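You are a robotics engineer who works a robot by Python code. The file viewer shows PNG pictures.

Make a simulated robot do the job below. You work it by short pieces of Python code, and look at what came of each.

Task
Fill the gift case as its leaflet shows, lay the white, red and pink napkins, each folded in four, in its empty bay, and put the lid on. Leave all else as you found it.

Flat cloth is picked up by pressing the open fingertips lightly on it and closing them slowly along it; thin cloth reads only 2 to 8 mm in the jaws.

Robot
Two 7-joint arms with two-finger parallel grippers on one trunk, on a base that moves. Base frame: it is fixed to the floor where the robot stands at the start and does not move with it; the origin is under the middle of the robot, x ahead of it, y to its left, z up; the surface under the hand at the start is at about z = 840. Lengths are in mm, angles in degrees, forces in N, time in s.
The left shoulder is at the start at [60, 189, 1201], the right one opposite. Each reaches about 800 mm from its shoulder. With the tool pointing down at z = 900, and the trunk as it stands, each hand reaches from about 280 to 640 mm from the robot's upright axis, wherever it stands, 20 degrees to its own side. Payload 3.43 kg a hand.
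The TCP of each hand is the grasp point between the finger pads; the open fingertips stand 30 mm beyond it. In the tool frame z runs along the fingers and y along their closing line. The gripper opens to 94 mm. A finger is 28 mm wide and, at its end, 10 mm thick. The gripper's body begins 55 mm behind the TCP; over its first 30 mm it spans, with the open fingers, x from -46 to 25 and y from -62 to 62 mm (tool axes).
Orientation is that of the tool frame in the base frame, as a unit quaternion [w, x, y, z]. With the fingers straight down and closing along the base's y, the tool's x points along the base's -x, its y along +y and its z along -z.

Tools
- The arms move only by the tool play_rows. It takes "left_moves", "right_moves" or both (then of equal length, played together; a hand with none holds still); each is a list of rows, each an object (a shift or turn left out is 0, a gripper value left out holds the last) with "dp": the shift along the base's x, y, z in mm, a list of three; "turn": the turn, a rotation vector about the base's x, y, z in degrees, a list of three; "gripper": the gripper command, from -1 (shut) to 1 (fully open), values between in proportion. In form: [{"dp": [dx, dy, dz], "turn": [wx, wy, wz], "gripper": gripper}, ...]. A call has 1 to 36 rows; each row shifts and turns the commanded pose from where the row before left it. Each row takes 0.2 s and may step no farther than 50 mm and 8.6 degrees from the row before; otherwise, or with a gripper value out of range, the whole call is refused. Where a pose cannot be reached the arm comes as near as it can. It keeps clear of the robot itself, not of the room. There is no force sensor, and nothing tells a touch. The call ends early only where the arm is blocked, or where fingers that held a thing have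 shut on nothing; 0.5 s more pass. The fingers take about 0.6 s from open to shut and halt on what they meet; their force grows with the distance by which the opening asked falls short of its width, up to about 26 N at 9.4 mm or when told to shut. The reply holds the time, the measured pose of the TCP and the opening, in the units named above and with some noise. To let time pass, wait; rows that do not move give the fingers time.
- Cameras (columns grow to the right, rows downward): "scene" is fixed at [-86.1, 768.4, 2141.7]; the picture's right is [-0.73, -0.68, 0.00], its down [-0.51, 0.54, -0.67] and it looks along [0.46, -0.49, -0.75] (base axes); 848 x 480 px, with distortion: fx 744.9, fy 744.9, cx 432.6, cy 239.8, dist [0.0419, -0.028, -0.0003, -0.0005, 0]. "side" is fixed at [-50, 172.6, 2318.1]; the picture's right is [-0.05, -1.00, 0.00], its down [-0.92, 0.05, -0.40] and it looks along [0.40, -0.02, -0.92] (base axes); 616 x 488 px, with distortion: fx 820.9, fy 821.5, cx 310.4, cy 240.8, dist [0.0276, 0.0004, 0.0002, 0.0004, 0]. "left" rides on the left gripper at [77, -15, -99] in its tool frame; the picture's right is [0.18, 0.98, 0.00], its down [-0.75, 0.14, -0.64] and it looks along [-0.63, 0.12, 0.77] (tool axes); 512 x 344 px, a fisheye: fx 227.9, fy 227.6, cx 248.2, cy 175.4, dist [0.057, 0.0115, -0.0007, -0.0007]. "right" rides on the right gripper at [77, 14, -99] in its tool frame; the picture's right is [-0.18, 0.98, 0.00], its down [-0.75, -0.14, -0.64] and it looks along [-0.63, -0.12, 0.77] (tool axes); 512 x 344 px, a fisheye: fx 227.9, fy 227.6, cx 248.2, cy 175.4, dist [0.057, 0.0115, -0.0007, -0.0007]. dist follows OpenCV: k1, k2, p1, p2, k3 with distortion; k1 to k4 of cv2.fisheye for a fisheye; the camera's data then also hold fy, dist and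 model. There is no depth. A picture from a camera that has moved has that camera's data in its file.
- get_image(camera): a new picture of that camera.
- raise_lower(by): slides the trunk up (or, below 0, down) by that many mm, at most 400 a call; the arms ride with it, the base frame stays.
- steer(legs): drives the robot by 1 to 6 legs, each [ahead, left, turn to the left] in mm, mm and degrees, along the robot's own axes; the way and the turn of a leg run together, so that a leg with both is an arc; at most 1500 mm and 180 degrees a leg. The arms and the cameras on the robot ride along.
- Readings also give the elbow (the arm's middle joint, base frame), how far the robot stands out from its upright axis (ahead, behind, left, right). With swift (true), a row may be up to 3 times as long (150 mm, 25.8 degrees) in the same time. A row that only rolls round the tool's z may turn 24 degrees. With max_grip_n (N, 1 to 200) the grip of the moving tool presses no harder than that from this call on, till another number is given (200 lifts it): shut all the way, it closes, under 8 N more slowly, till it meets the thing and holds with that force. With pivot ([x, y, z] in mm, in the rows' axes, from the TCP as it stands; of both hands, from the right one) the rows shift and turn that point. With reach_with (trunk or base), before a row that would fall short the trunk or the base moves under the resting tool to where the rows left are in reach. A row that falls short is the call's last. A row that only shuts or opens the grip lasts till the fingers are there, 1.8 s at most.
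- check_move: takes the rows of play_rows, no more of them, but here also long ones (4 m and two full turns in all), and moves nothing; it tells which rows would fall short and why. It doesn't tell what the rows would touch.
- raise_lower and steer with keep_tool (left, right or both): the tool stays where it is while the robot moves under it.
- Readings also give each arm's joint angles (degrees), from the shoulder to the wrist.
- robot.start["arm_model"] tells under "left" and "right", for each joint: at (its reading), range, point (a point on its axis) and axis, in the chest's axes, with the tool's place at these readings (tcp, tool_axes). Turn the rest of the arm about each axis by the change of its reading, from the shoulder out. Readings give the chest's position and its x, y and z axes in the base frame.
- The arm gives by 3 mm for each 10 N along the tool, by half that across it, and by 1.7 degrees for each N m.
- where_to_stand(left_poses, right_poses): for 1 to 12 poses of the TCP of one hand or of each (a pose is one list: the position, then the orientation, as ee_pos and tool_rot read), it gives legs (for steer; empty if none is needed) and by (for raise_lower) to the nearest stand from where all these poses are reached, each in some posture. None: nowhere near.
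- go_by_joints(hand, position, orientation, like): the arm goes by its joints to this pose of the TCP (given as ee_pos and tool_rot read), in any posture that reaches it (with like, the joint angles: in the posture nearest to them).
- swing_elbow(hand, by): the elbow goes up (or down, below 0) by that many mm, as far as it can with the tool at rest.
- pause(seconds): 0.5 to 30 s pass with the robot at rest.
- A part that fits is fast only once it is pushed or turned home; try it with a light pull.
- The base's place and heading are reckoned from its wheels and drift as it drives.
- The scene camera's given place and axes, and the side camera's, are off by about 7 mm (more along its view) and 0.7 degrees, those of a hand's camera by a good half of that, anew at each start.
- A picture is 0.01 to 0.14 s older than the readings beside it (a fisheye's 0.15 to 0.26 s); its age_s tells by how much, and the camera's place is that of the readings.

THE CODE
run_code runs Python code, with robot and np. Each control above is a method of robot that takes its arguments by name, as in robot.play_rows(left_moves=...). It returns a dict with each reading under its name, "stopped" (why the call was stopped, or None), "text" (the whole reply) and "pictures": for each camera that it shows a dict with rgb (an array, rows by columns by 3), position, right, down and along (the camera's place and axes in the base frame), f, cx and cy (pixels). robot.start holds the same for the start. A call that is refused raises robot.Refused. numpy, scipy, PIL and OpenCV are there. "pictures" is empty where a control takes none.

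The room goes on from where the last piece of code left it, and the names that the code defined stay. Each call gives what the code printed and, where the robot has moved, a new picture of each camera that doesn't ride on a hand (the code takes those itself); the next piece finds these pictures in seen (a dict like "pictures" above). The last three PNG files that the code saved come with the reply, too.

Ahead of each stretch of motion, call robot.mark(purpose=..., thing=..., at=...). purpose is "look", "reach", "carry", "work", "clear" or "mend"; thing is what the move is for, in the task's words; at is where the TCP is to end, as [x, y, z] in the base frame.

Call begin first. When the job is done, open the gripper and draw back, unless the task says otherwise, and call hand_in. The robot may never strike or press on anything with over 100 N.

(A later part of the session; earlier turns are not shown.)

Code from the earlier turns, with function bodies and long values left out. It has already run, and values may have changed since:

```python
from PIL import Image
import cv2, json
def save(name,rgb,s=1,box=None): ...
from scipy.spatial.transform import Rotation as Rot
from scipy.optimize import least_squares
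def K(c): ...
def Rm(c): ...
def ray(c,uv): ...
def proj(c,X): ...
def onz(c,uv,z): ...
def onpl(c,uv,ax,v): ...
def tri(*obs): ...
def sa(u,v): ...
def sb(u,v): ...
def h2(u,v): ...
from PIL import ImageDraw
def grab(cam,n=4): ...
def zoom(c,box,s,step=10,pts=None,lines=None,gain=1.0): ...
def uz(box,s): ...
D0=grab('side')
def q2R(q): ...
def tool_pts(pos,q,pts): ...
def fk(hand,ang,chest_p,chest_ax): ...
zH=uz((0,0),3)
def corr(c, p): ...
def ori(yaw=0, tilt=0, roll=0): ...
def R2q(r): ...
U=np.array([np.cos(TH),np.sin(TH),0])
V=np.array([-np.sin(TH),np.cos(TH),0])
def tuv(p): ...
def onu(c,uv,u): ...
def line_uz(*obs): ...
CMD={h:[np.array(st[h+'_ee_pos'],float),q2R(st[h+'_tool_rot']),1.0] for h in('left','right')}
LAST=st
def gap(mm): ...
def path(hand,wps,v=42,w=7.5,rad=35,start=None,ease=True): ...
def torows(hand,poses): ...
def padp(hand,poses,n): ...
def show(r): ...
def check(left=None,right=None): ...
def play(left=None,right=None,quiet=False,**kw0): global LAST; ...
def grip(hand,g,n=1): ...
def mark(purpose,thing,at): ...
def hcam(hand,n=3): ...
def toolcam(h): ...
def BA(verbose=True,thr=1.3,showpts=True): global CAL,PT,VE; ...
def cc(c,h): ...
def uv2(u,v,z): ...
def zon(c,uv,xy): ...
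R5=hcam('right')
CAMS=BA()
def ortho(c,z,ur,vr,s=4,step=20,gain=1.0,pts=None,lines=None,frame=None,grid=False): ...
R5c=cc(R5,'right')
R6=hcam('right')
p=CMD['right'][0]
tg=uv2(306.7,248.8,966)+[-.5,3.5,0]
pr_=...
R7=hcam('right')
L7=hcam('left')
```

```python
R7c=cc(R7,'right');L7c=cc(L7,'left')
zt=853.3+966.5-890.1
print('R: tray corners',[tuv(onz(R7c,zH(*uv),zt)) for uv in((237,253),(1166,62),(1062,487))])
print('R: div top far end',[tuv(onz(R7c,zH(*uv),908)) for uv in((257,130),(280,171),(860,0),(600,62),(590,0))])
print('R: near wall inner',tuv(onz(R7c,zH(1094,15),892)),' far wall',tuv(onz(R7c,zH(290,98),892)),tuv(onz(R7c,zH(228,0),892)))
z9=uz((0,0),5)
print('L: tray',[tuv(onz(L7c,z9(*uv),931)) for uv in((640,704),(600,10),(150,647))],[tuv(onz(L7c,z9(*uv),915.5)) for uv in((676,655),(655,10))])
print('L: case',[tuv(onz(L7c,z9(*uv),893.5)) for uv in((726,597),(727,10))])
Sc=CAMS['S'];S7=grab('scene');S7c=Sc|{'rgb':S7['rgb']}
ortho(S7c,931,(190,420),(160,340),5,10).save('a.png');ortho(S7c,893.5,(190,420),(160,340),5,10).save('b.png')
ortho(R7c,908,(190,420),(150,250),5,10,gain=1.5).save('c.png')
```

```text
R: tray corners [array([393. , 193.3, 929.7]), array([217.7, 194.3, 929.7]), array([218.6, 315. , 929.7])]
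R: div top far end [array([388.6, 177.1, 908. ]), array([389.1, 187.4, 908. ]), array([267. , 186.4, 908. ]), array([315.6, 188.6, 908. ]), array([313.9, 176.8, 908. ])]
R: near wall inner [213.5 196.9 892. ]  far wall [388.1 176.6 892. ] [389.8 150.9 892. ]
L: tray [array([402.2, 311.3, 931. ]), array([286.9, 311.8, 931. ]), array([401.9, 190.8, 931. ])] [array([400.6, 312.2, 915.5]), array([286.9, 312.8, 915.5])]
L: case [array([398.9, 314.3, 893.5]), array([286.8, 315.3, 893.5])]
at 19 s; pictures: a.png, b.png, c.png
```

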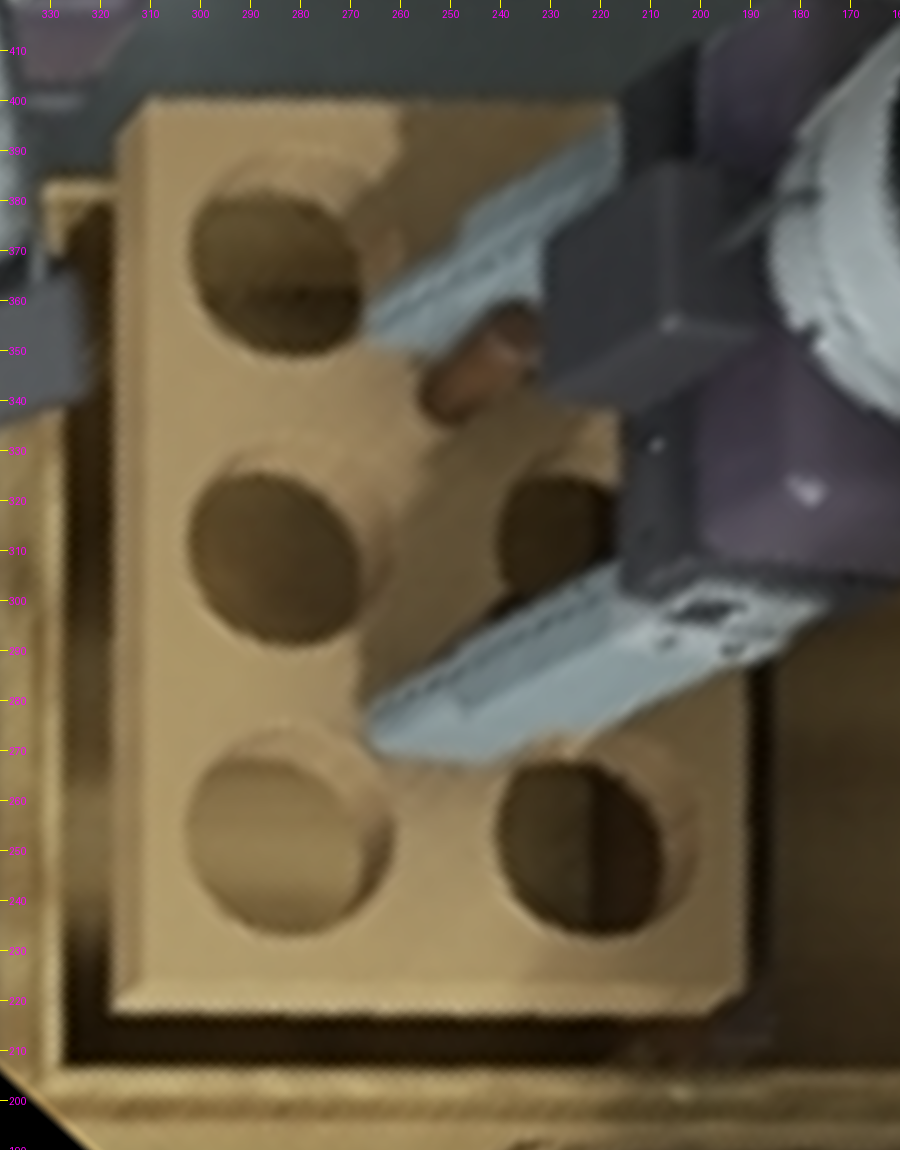

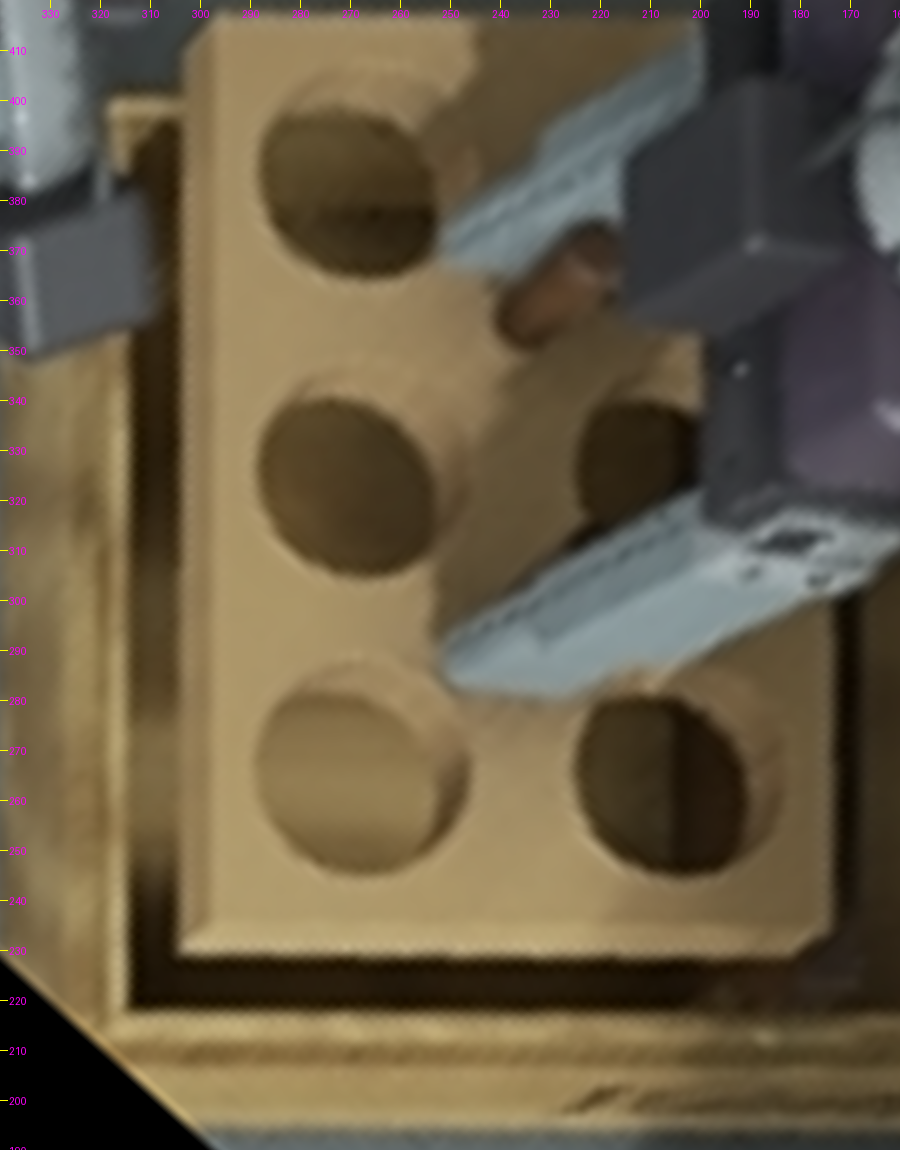

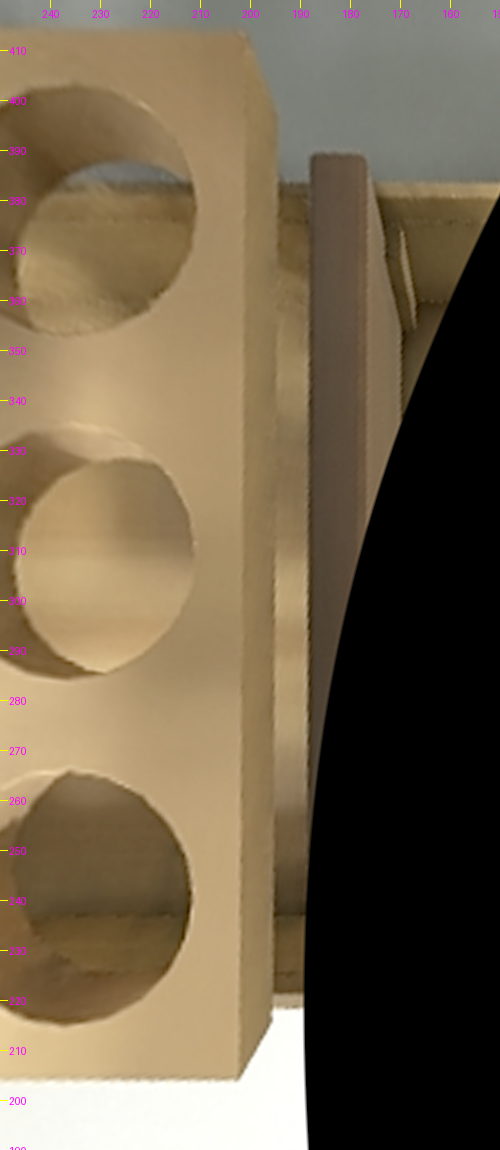

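```python
p=CMD['right'][0]-4*U+0.5*V
play(None,path('right',[(p-[0,0,8],),(p-[0,0,36],)],v=12,rad=3))
R8=hcam('right');L8=hcam('left');st8=LAST
zoom(R8,(0,0,512,344),3,20).save('a.png');zoom(L8,(0,0,256,172),5,20).save('b.png')
```

```text
left [ 398.6  384.4 1001.2] err [-1.4 -0.6  1.2] [ 0.3 -0.   0. ] gap 60.8 J [29.7, 29.2, 18.9, 100.8, -0.5, 30.8, -34.6] elb [250.0, 297.1, 1420.9]
right [322.9 223.7 932. ] err [-1.  -0.1  2. ] [-0.4  0.1 -0.2] gap 70.1 J [-54.4, 43.7, 24.6, 80.1, 21.9, 20.1, -50.2] elb [217.0, 30.9, 1343.9]
t 20.6 chest [1.2, 2.2, 1202.2] stopped None
at 21 s; pictures: scene, side, a.png, b.png
```

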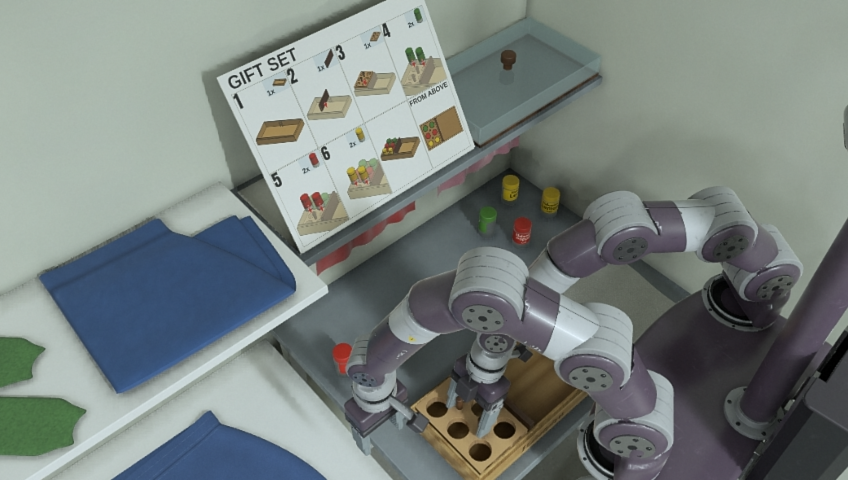

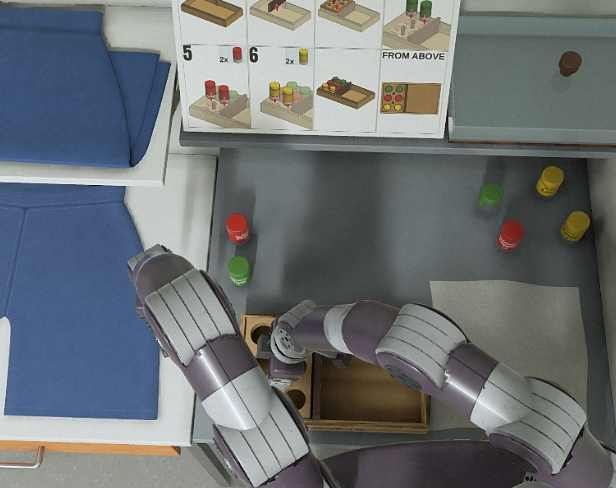

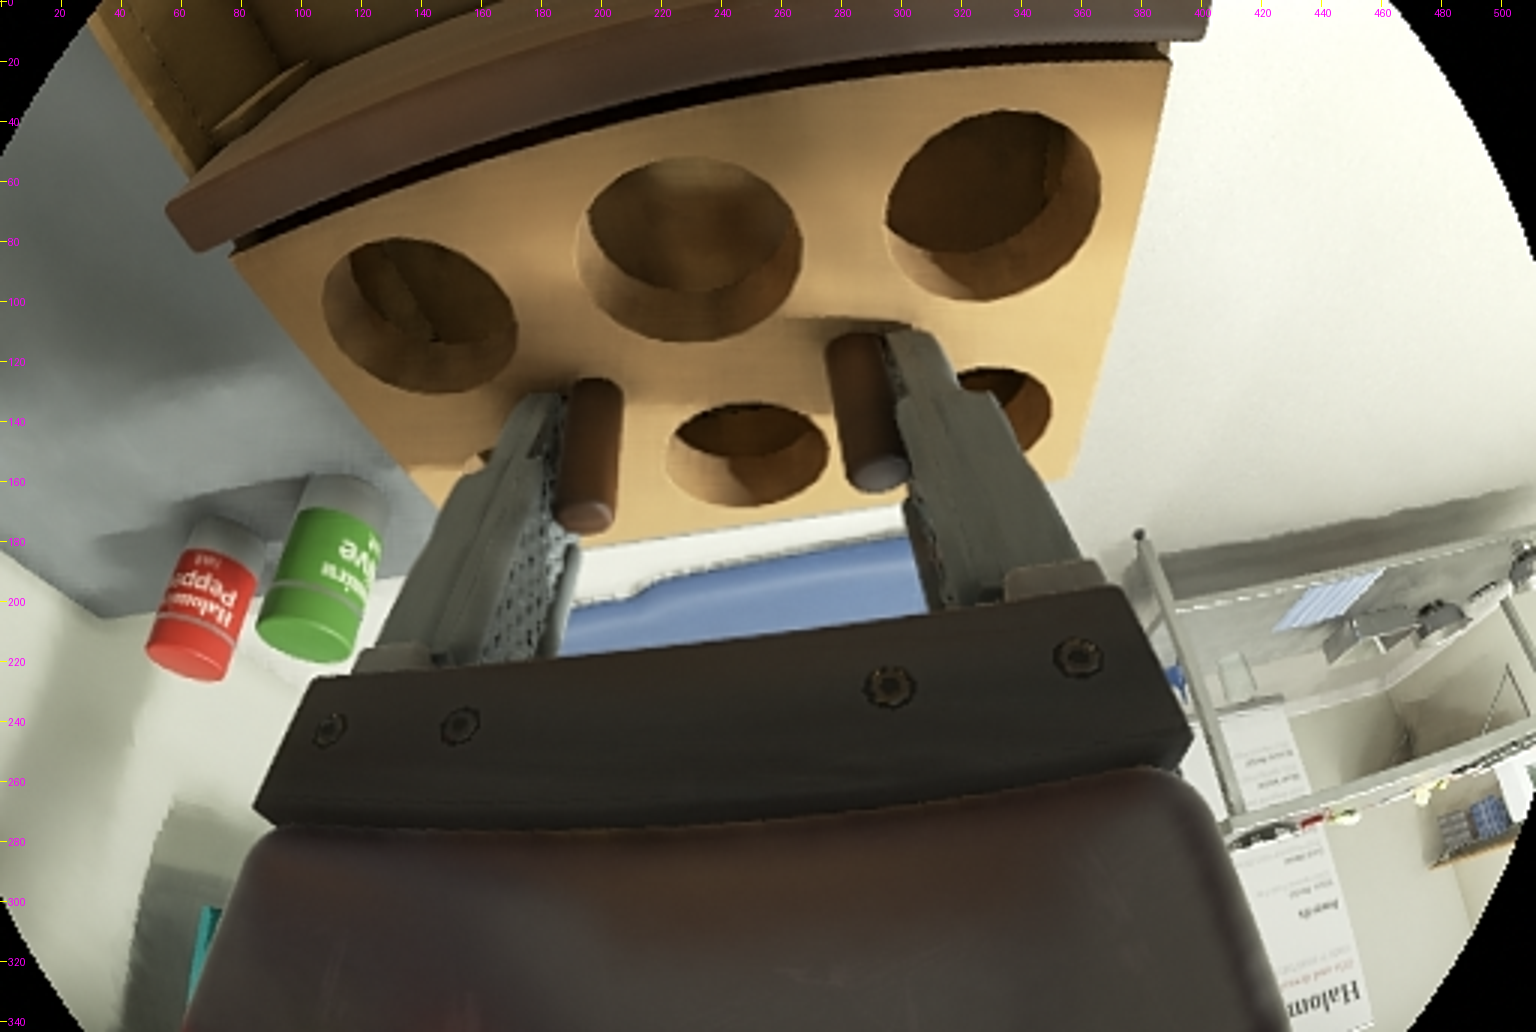

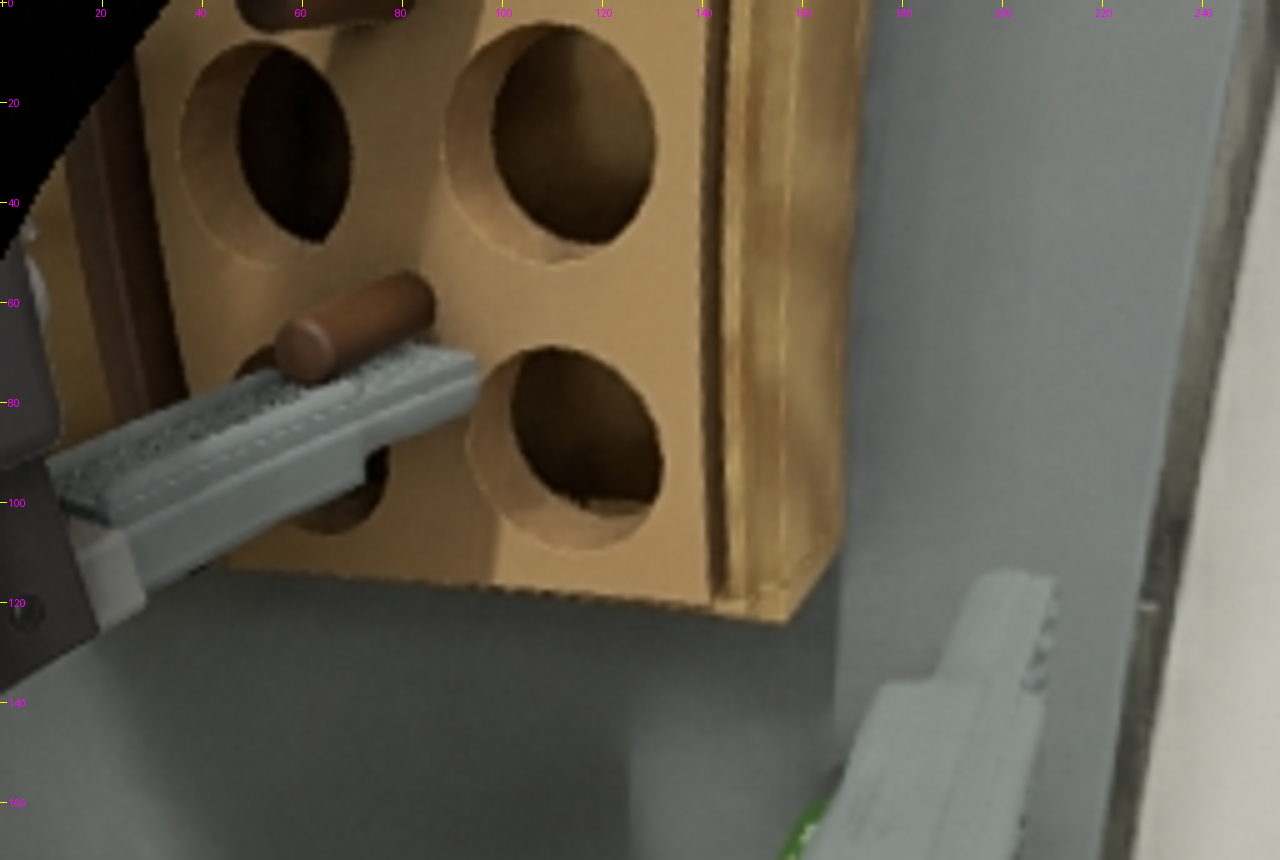

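```python
L8c=cc(L8,'left');R8c=cc(R8,'right')
print([tuv(onz(L8c,z9(*uv),z)) for uv,z in(((703,300),895),((722,300),893.5),((711,596),895),((727,596),893.5),((707,10),895),((727,10),893.5))])
print([tuv(onz(R8c,zH(*uv),z)) for uv,z in(((232,256),897.5),((1170,60),897.5),((200,252),908),((1203,40),908))])
p=CMD['right'][0]+2.2*V
mark('carry','tray',p*[1,1,0]+[0,0,898])
play(None,path('right',[(p+[0,0,2],)],v=12)+[(p-[0,0,5],CMD['right'][1],-1),(p-[0,0,12],CMD['right'][1],-1)])
R8=hcam('right');L8=hcam('left');st8=LAST
zoom(R8,(0,0,512,344),3,20).save('a.png');zoom(L8,(0,0,256,172),5,20).save('b.png')
```

```text
[array([337.1, 313. , 895. ]), array([337.3, 316.1, 893.5]), array([397.9, 312.1, 895. ]), array([398.3, 315. , 893.5]), array([286.5, 312.8, 895. ]), array([286.4, 315.8, 893.5])]
[array([389.4, 194.1, 897.5]), array([214.4, 194.6, 897.5]), array([385.3, 187.1, 908. ]), array([215.7, 187.5, 908. ])]
left [ 398.7  384.3 1001.2] err [-1.3 -0.7  1.2] [ 0.3 -0.   0. ] gap 60.8 J [29.7, 29.2, 18.9, 100.8, -0.5, 30.8, -34.5] elb [250.0, 297.1, 1420.9]
right [323.1 226.4 920.8] err [-1.   0.4  2.8] [-0.3 -0.  -0.4] gap 69.9 J [-54.6, 45.5, 24.9, 78.7, 22.5, 19.4, -50.5] elb [219.0, 35.0, 1334.0]
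t 21.6 chest [1.2, 2.3, 1202.1] stopped None
at 22 s; pictures: scene, side, a.png, b.png
```

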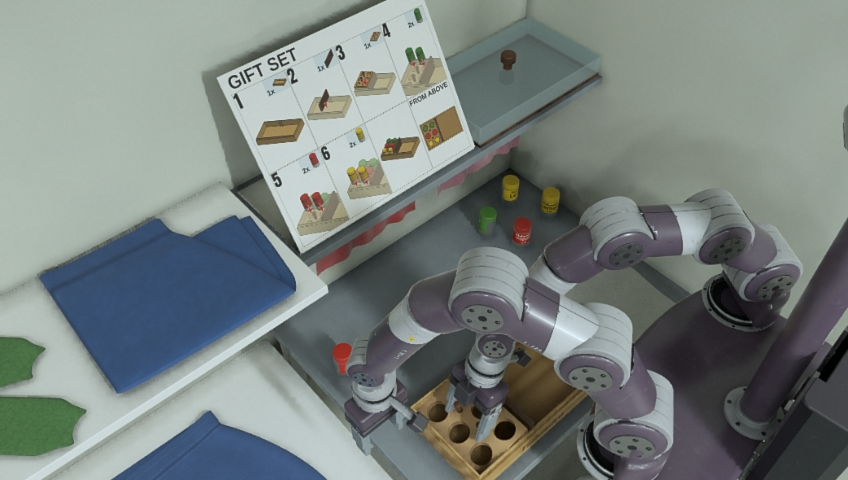

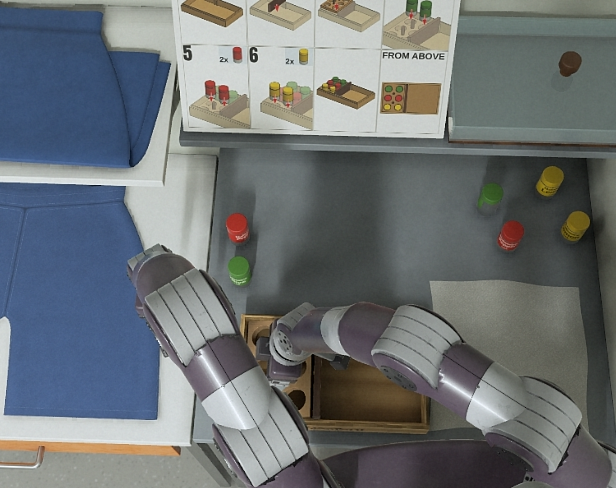

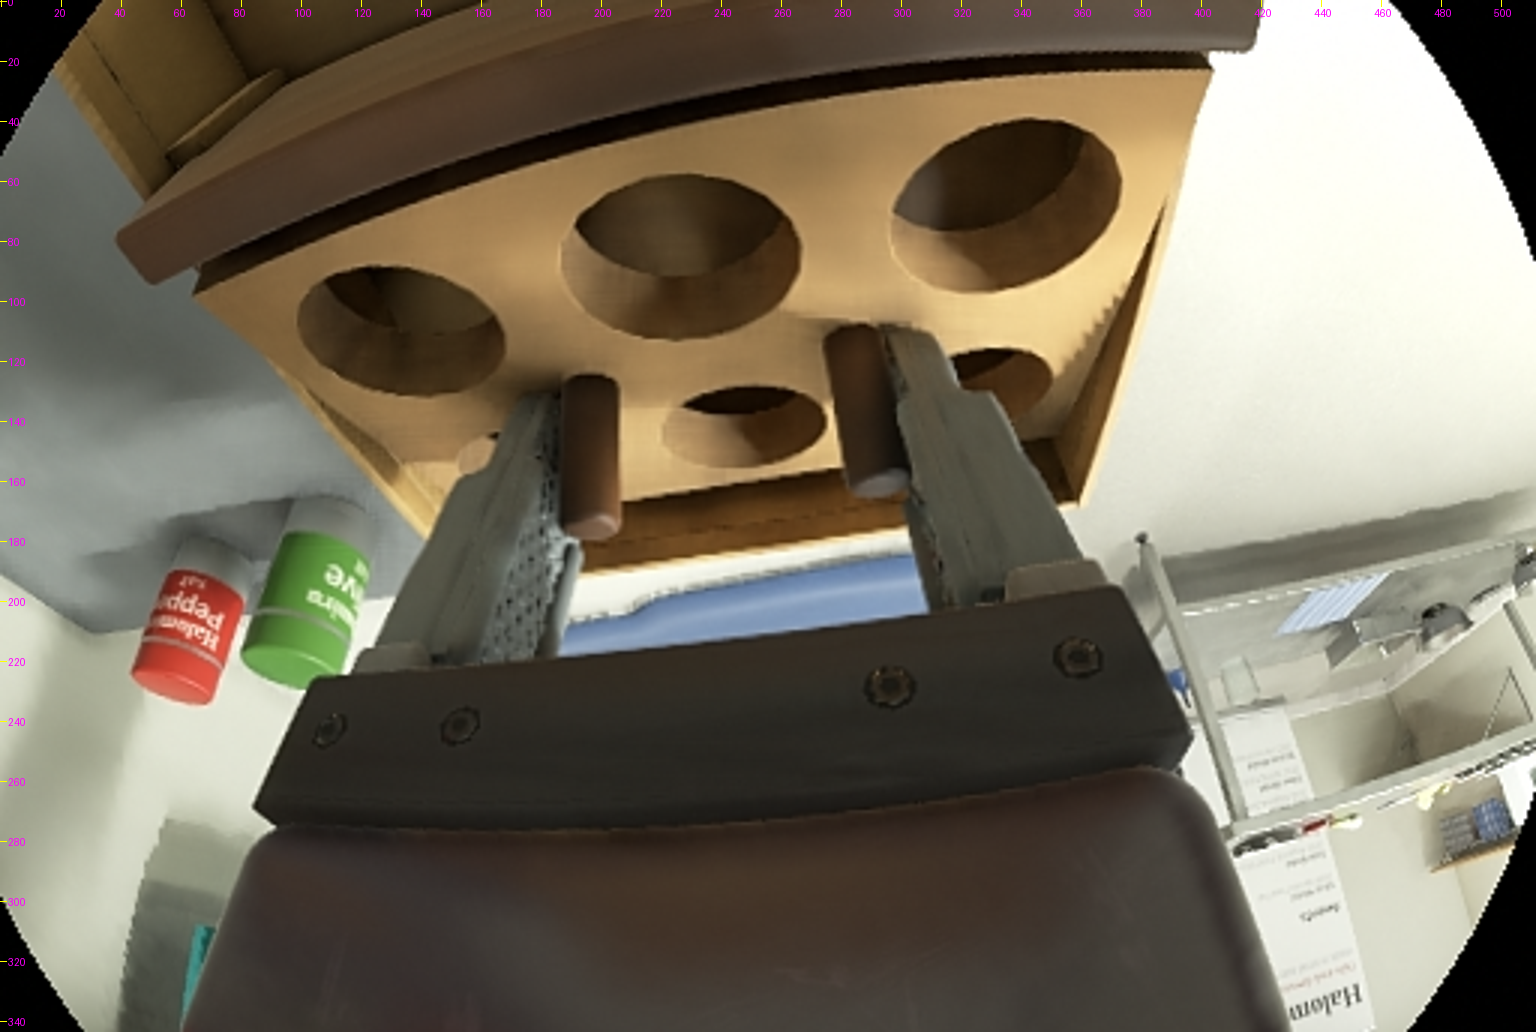

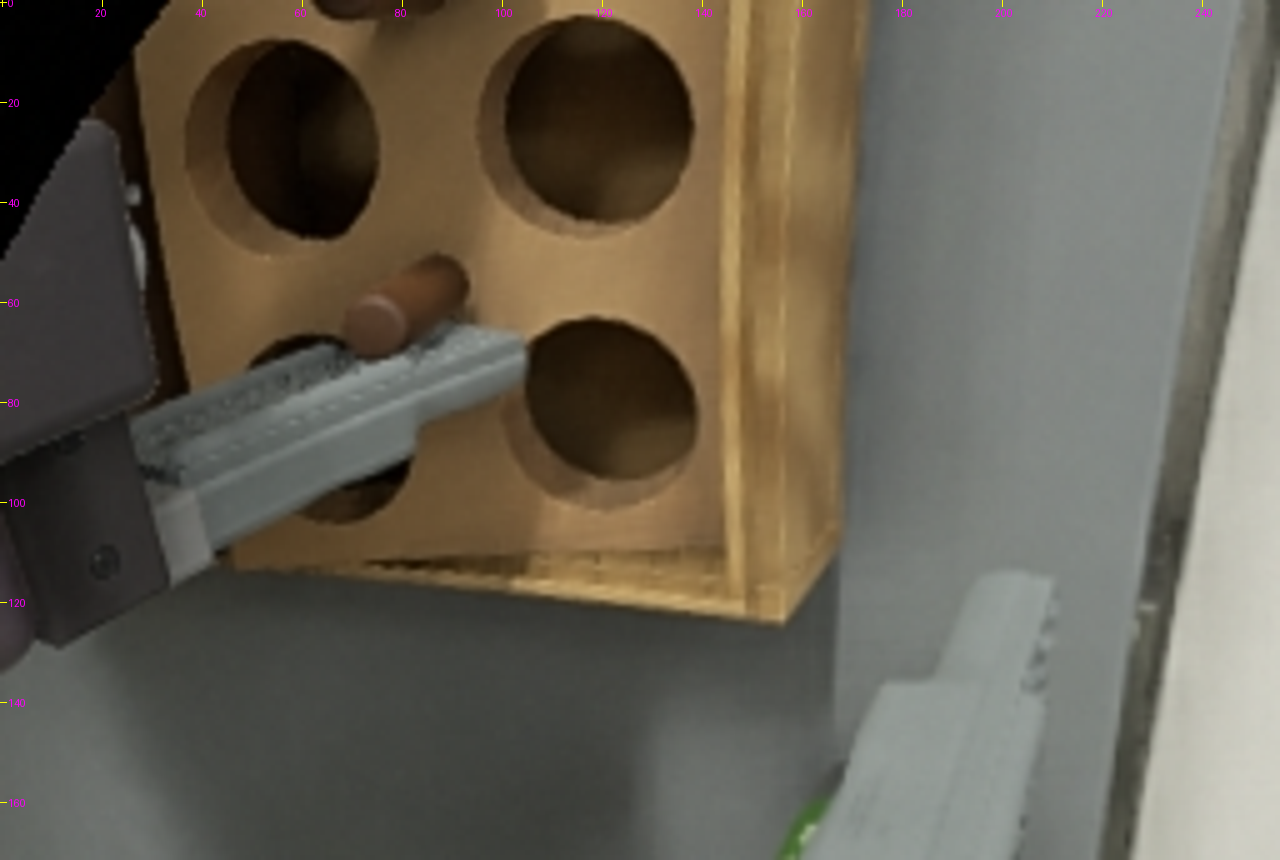

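```python
def edgepts(c,poly,hw=3,sign=0):
    pass
# tray frame: a across (toward tool-forward), b along (tool y), origin top centre
def tray_fit(c,obs,x0):
    def f(x):
        r=Rot.from_rotvec(x[3:]);return np.concatenate([proj(c,r.apply(X)+x[:3])-uv for X,uv in obs])
    s=least_squares(f,x0);return s.x,np.abs(s.fun).max()
R8c=cc(R8,'right');L8c=cc(L8,'left')
# model in table axes (u,v): right edge v=-60.2
M=lambda du,dv,dz=0:U*du+V*dv+np.array([0,0,dz])
obs=[(M(87.8,-60.2),zH(195,295)),(M(-87.8,-60.2),zH(1213,69)),(M(58,-31),zH(404,335)),(M(0,-31),zH(681,262)),(M(-58,-31),zH(1003,208)),(M(0,31),zH(744,429)),(M(29,0,34),zH(594,528)),(M(-29,0,34),zH(879,484))]
x,e=tray_fit(R8c,obs,np.r_[uv2(302,255,885),0,0,0]);print(tuv(x[:3]),np.degrees(x[3:])@np.array([U,V,[0,0,1]]).T,e)
r=Rot.from_rotvec(x[3:])
for du in(87.8,-87.8):
    for dv,dz in((-60.2,-15),(-60.2,0),(60.2,0),(60.2,-15)): print(du,dv,dz,tuv(r.apply(M(du,dv,dz))+x[:3]))
print('div',[tuv(onz(R8c,zH(*uv),908)) for uv in((153,284),(1254,50),(116,238))])
print('left wall',[tuv(onz(R8c,zH(*uv),892)) for uv in((1079,503),(590,571),(900,529))])
TRX=x
```

```text
[302.3 253.  883.8] [-14.6   0.3   0.9] 1.7044860680880305
87.8 -60.2 -15 [391.  192.3 883.8]
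87.8 -60.2 0 [391.  196.1 898.3]
87.8 60.2 0 [389.1 312.6 868. ]
87.8 60.2 -15 [389.1 308.8 853.5]
-87.8 -60.2 -15 [215.4 189.7 885. ]
-87.8 -60.2 0 [215.4 193.4 899.5]
-87.8 60.2 0 [213.5 309.9 869.2]
-87.8 60.2 -15 [213.5 306.2 854.7]
div [array([387.1, 187.2, 908. ]), array([214.7, 187.6, 908. ]), array([387.1, 177. , 908. ])]
left wall [array([213.3, 315.6, 892. ]), array([354.3, 314.8, 892. ]), array([265.2, 315.5, 892. ])]
at 22 s; pictures: none, as the robot has not moved
```

```python
ortho(R8c,898.5,(200,410),(160,260),6,10,gain=1.5).save('a.png')
zoom(R8,(20,0,130,130),8,10,gain=1.4).save('b.png');zoom(R8,(330,0,440,180),6,10,gain=1.2).save('c.png')
print([tuv(onz(R8c,zH(*uv),898.5)) for uv in((195,295),(1213,69))])
```

```text
[array([391. , 196.1, 898.5]), array([214.2, 194.2, 898.5])]
at 22 s; pictures: a.png, b.png, c.png
```

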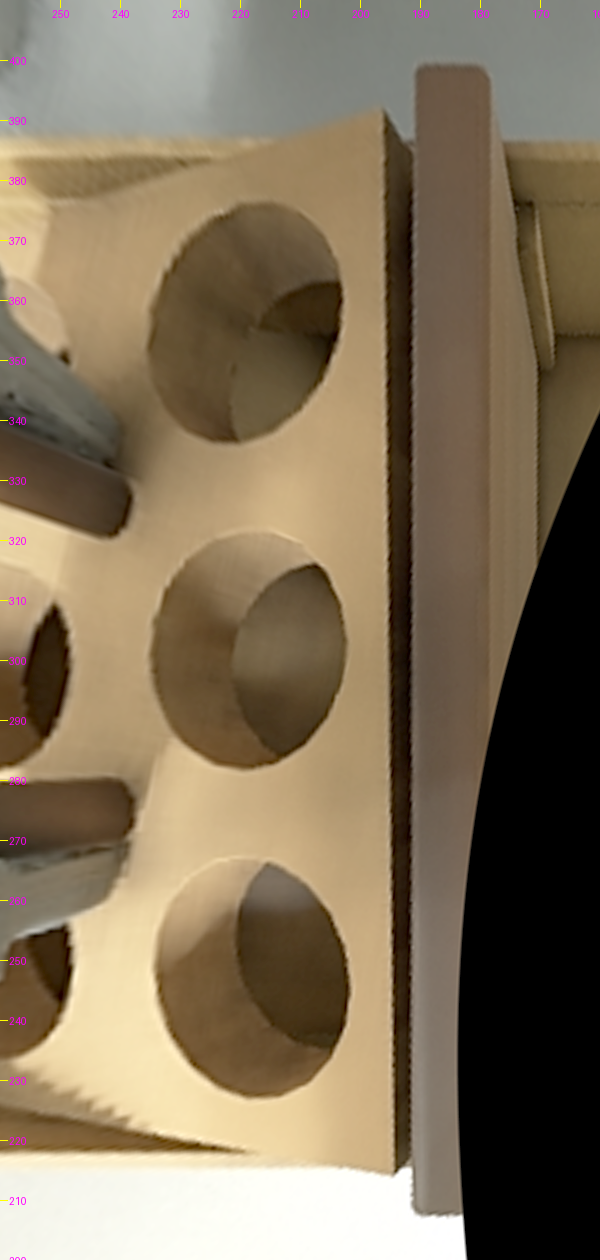

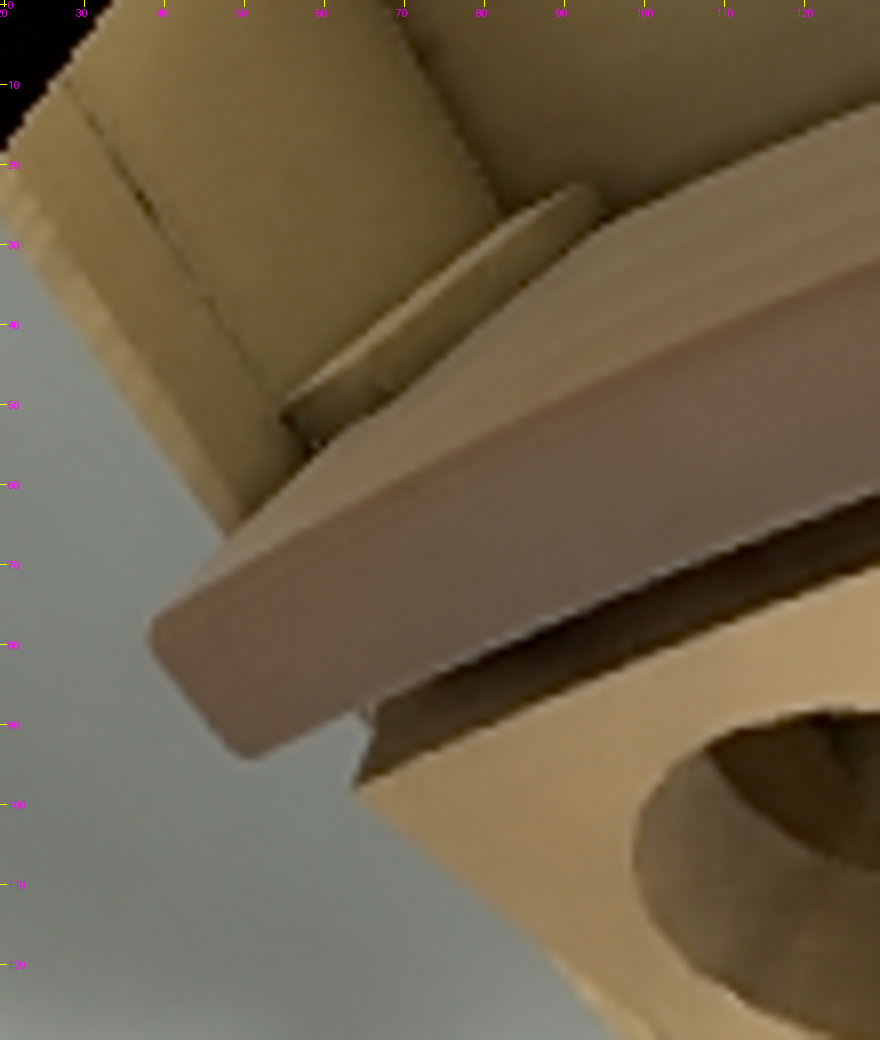

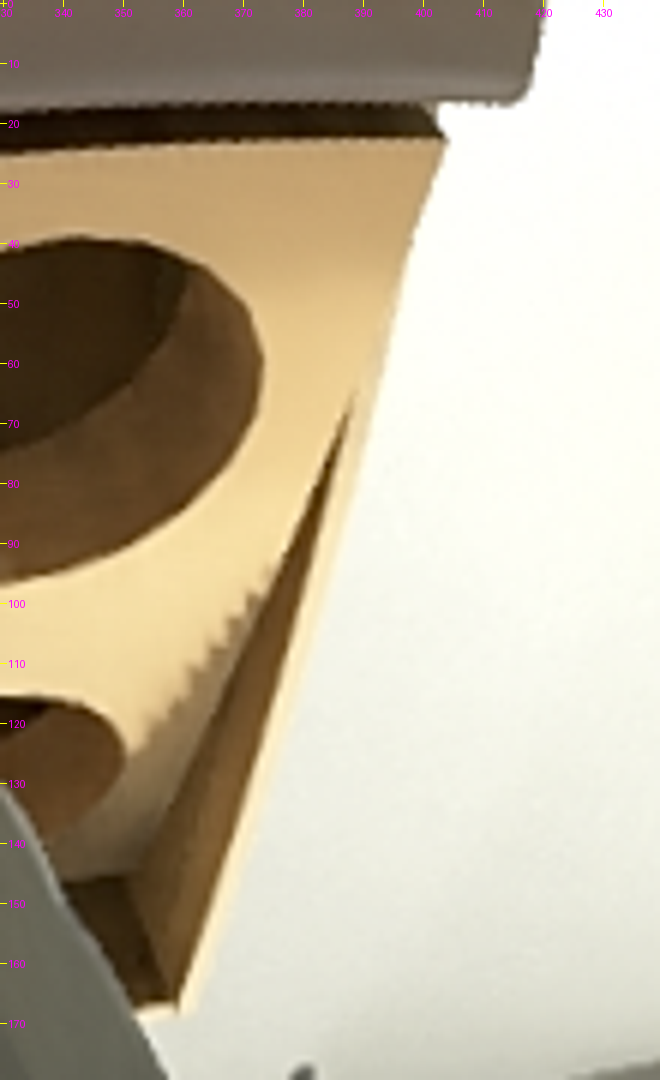

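```python
def about(pose,piv,rv):
    r=Rot.from_rotvec(np.radians(rv));return (r.apply(pose[0]-piv)+piv,r*pose[1])
meas=np.array(st8['right_ee_pos']);e0=np.array([-1.2,-.8,.6])
p0=CMD['right'][0];r0=CMD['right'][1]
p1=meas+[0,0,4.5]-e0
p2=p1+2.7*V;r2=Rot.from_euler('z',-0.8,degrees=True)*r0
piv=uv2(302.3,314,873)-e0
A=about((p2,r2),piv,U*3.5);B=about((p2,r2),piv,U*7)
mark('mend','tray',B[0])
play(None,[(p1,r0,-1),(p2,r2,-1),(p2,r2,-1),(A[0],A[1],-1),(B[0]-[0,0,2],B[1],-1)])
R9=hcam('right');L9=hcam('left');st9=LAST
zoom(R9,(0,0,512,344),3,20).save('a.png');zoom(L9,(0,0,256,172),5,20).save('b.png')
```

```text
left [ 398.3  385.6 1000.6] err [-1.7  0.6  0.6] [ 0.2 -0.   0.1] gap 60.8 J [29.7, 28.6, 20.3, 99.9, -0.5, 30.9, -34.5] elb [249.0, 296.9, 1421.1]
right [323.8 226.  918.8] err [-0.2  2.   3.3] [0.1 0.9 0.1] gap 70.1 J [-52.4, 40.0, 34.9, 76.9, 52.9, 15.3, -81.4] elb [221.0, 21.0, 1332.0]
t 23.2 chest [1.2, 3.5, 1202.7] stopped None
at 23 s; pictures: scene, side, a.png, b.png
```

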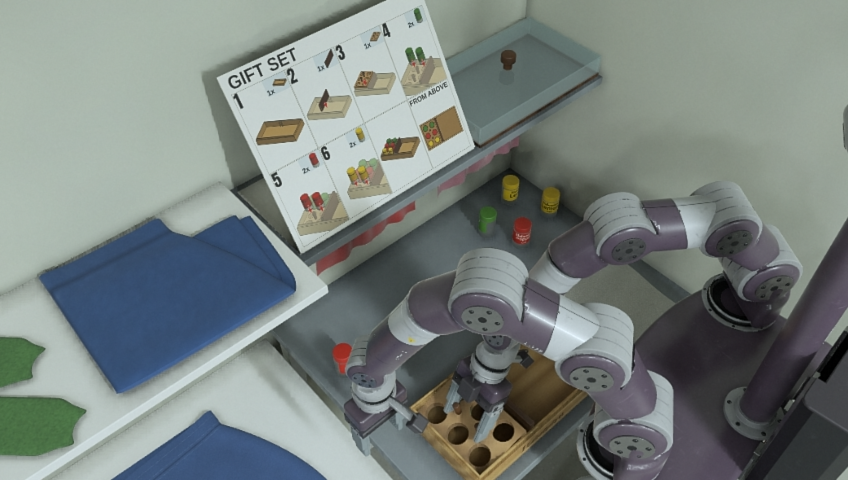

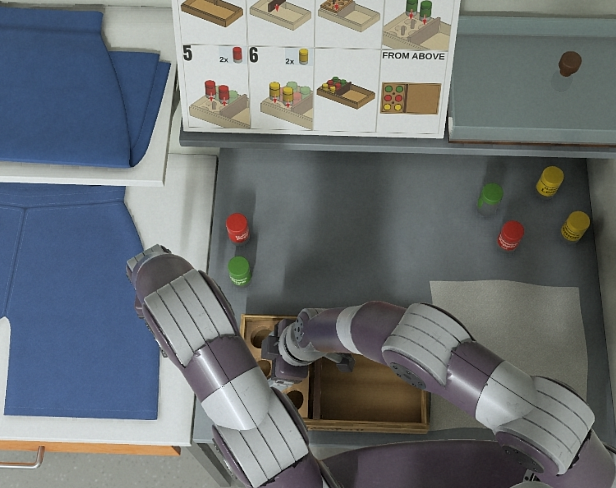

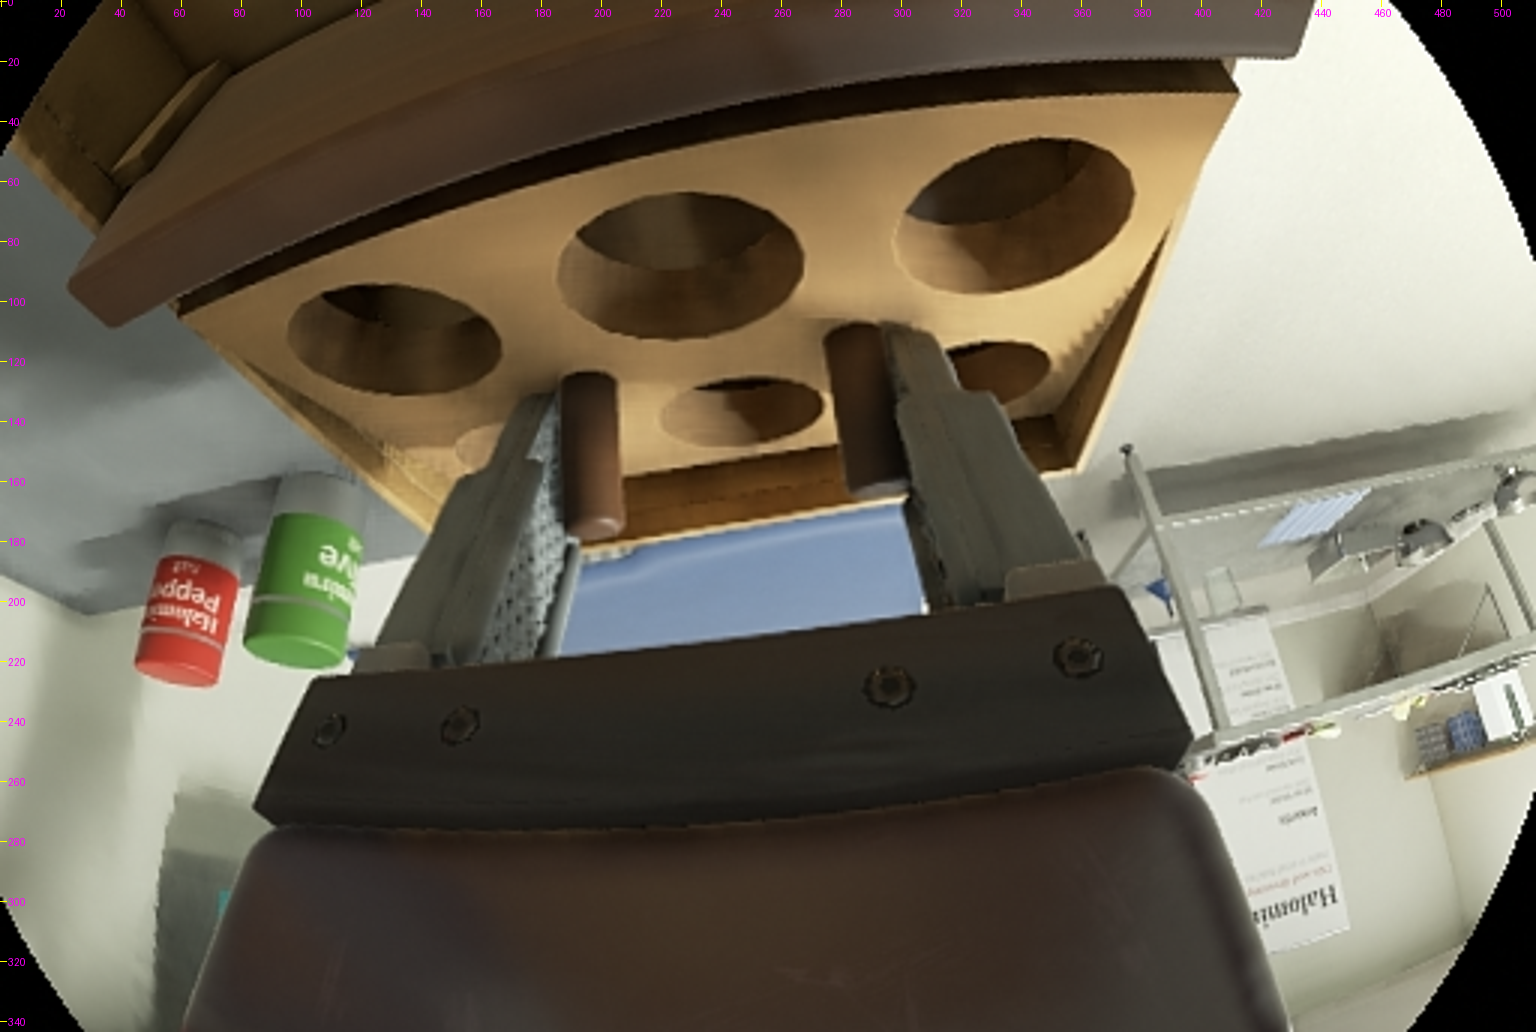

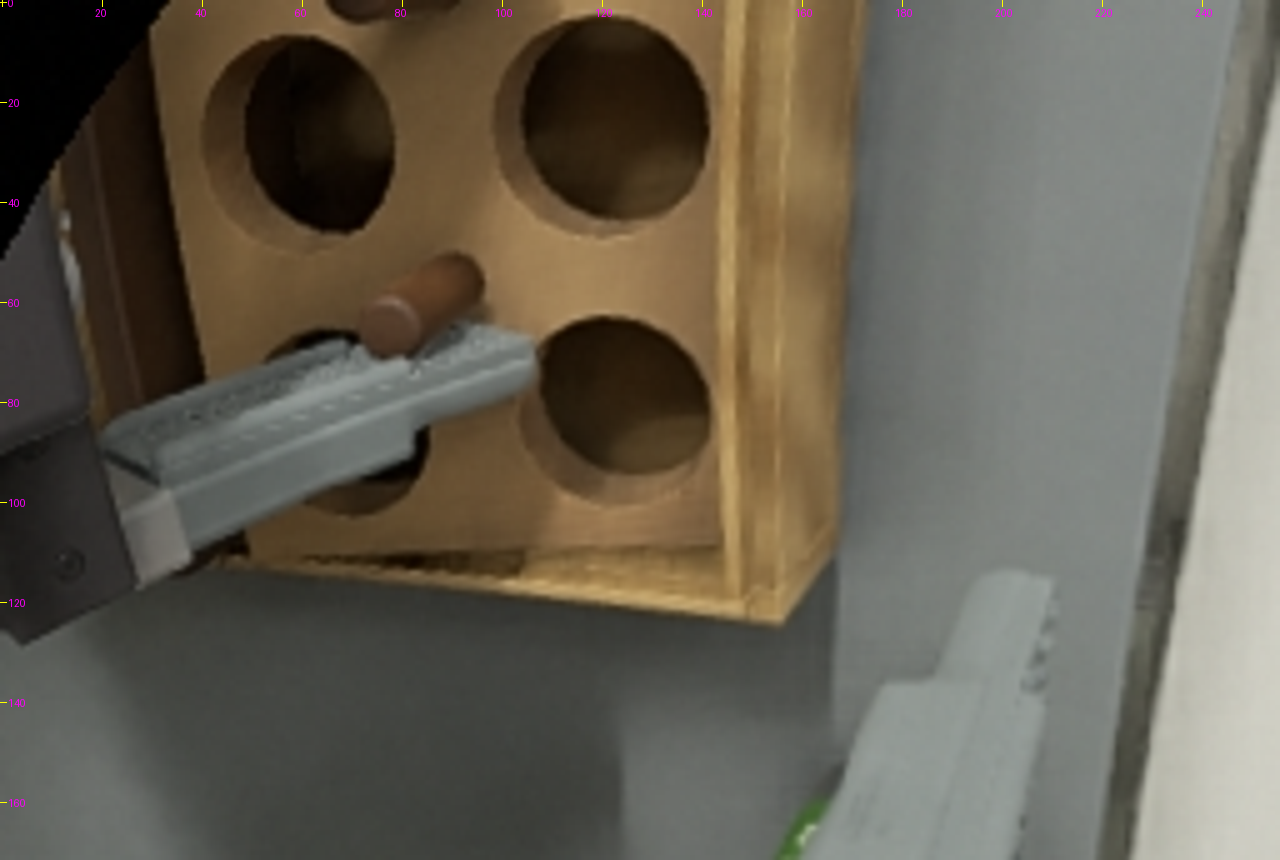

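```python
R9c=cc(R9,'right');L9c=cc(L9,'left')
def rimfit(c,x0,holes,rad=21,it=3):
    """refine tray pose from hole rim edges"""
    g=cv2.GaussianBlur(c['rgb'].astype('float32').mean(2),(0,0),.7);x=x0.copy()
    from scipy.ndimage import map_coordinates as mc
    for _ in range(it):
        r=Rot.from_rotvec(x[3:]);ob=[]
        for (du,dv),angs in holes:
            for a in np.radians(angs):
                n=M(np.cos(a),np.sin(a));ds=np.arange(-2.5,2.51,.1);X=M(du,dv)+n*(rad+ds[:,None])
                uv=proj(c,r.apply(X)+x[:3]);val=mc(g,[uv[:,1],uv[:,0]],order=1);gr=np.gradient(cv2.GaussianBlur(val.reshape(-1,1),(0,0),2).ravel())
                k=np.argmax(gr)
                if 2<k<len(ds)-3 and gr[k]>.4: ob.append((M(du,dv),uv[k]))
        def f(y):
            r=Rot.from_rotvec(y[3:]);n=r.apply([0,0,1]);e=[]
            for C,(o,d) in zip([a for a,b in ob],rays):
                X=o+d*((y[:3]-o)@n)/(d@n);e.append(np.linalg.norm(r.inv().apply(X-y[:3])-C)-rad)
            return np.array(e)
        rays=[ray(c,b) for a,b in ob]
        s=least_squares(f,x,loss='soft_l1',f_scale=.3);x=s.x
    return x,len(ob),np.std(s.fun)
obs=[(M(87.8,-60.2),zH(179,317)),(M(-87.8,-60.2),zH(1240,93)),(M(58,-31),zH(398,343)),(M(0,-31),zH(681,270)),(M(-58,-31),zH(1010,218)),(M(0,31),zH(741,413)),(M(29,0,34),zH(596,528)),(M(-29,0,34),zH(881,486))]
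x,e=tray_fit(R9c,obs,np.r_[uv2(302,255,885),0,0,0]);print(tuv(x[:3]),np.degrees(x[3:])@np.array([U,V,[0,0,1]]).T,e)
x,n,e=rimfit(R9c,x,[((58,-31),range(0,360,10)),((0,-31),range(0,360,10)),((-58,-31),range(0,360,10)),((0,31),range(0,360,10))]);print(tuv(x[:3]),np.degrees(x[3:])@np.array([U,V,[0,0,1]]).T,n,e)
r=Rot.from_rotvec(x[3:])
for du in(87.8,-87.8):
    for dv,dz in((-60.2,-15),(-60.2,0),(60.2,0),(60.2,-15)): print(du,dv,dz,tuv(r.apply(M(du,dv,dz))+x[:3]))
print('div',[tuv(onz(R9c,zH(*uv),908)) for uv in((113,328),(1297,56),(66,288))])
print('left wall',[tuv(onz(R9c,zH(*uv),892)) for uv in((1075,467),(590,549),(900,499))])
S9=grab('scene');zoom(S9,(400,360,550,480),8,10,gain=1.3).save('a.png');D9=grab('side');zoom(D9,(235,305,345,440),8,10,gain=1.3).save('b.png')
zoom(R9,(350,0,440,170),7,10,gain=1.2).save('c.png')
```

```text
[302.4 255.6 882. ] [-13.9   1.2   0.2] 1.7470509127880405
[302.5 255.9 883.3] [-13.2   1.3   0.2] 144 0.24678244787451192
87.8 -60.2 -15 [390.3 194.  880.4]
87.8 -60.2 0 [390.7 197.4 895. ]
87.8 60.2 0 [389.8 314.6 867.6]
87.8 60.2 -15 [389.5 311.2 853. ]
-87.8 -60.2 -15 [214.8 193.7 884.5]
-87.8 -60.2 0 [215.1 197.1 899.1]
-87.8 60.2 0 [214.3 314.4 871.6]
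-87.8 60.2 -15 [214.  310.9 857. ]
div [array([388. , 186.3, 908. ]), array([215.2, 186.3, 908. ]), array([388.4, 176.2, 908. ])]
left wall [array([214.9, 311.9, 892. ]), array([354. , 313.8, 892. ]), array([265., 314., 892.])]
at 23 s; pictures: a.png, b.png, c.png
```

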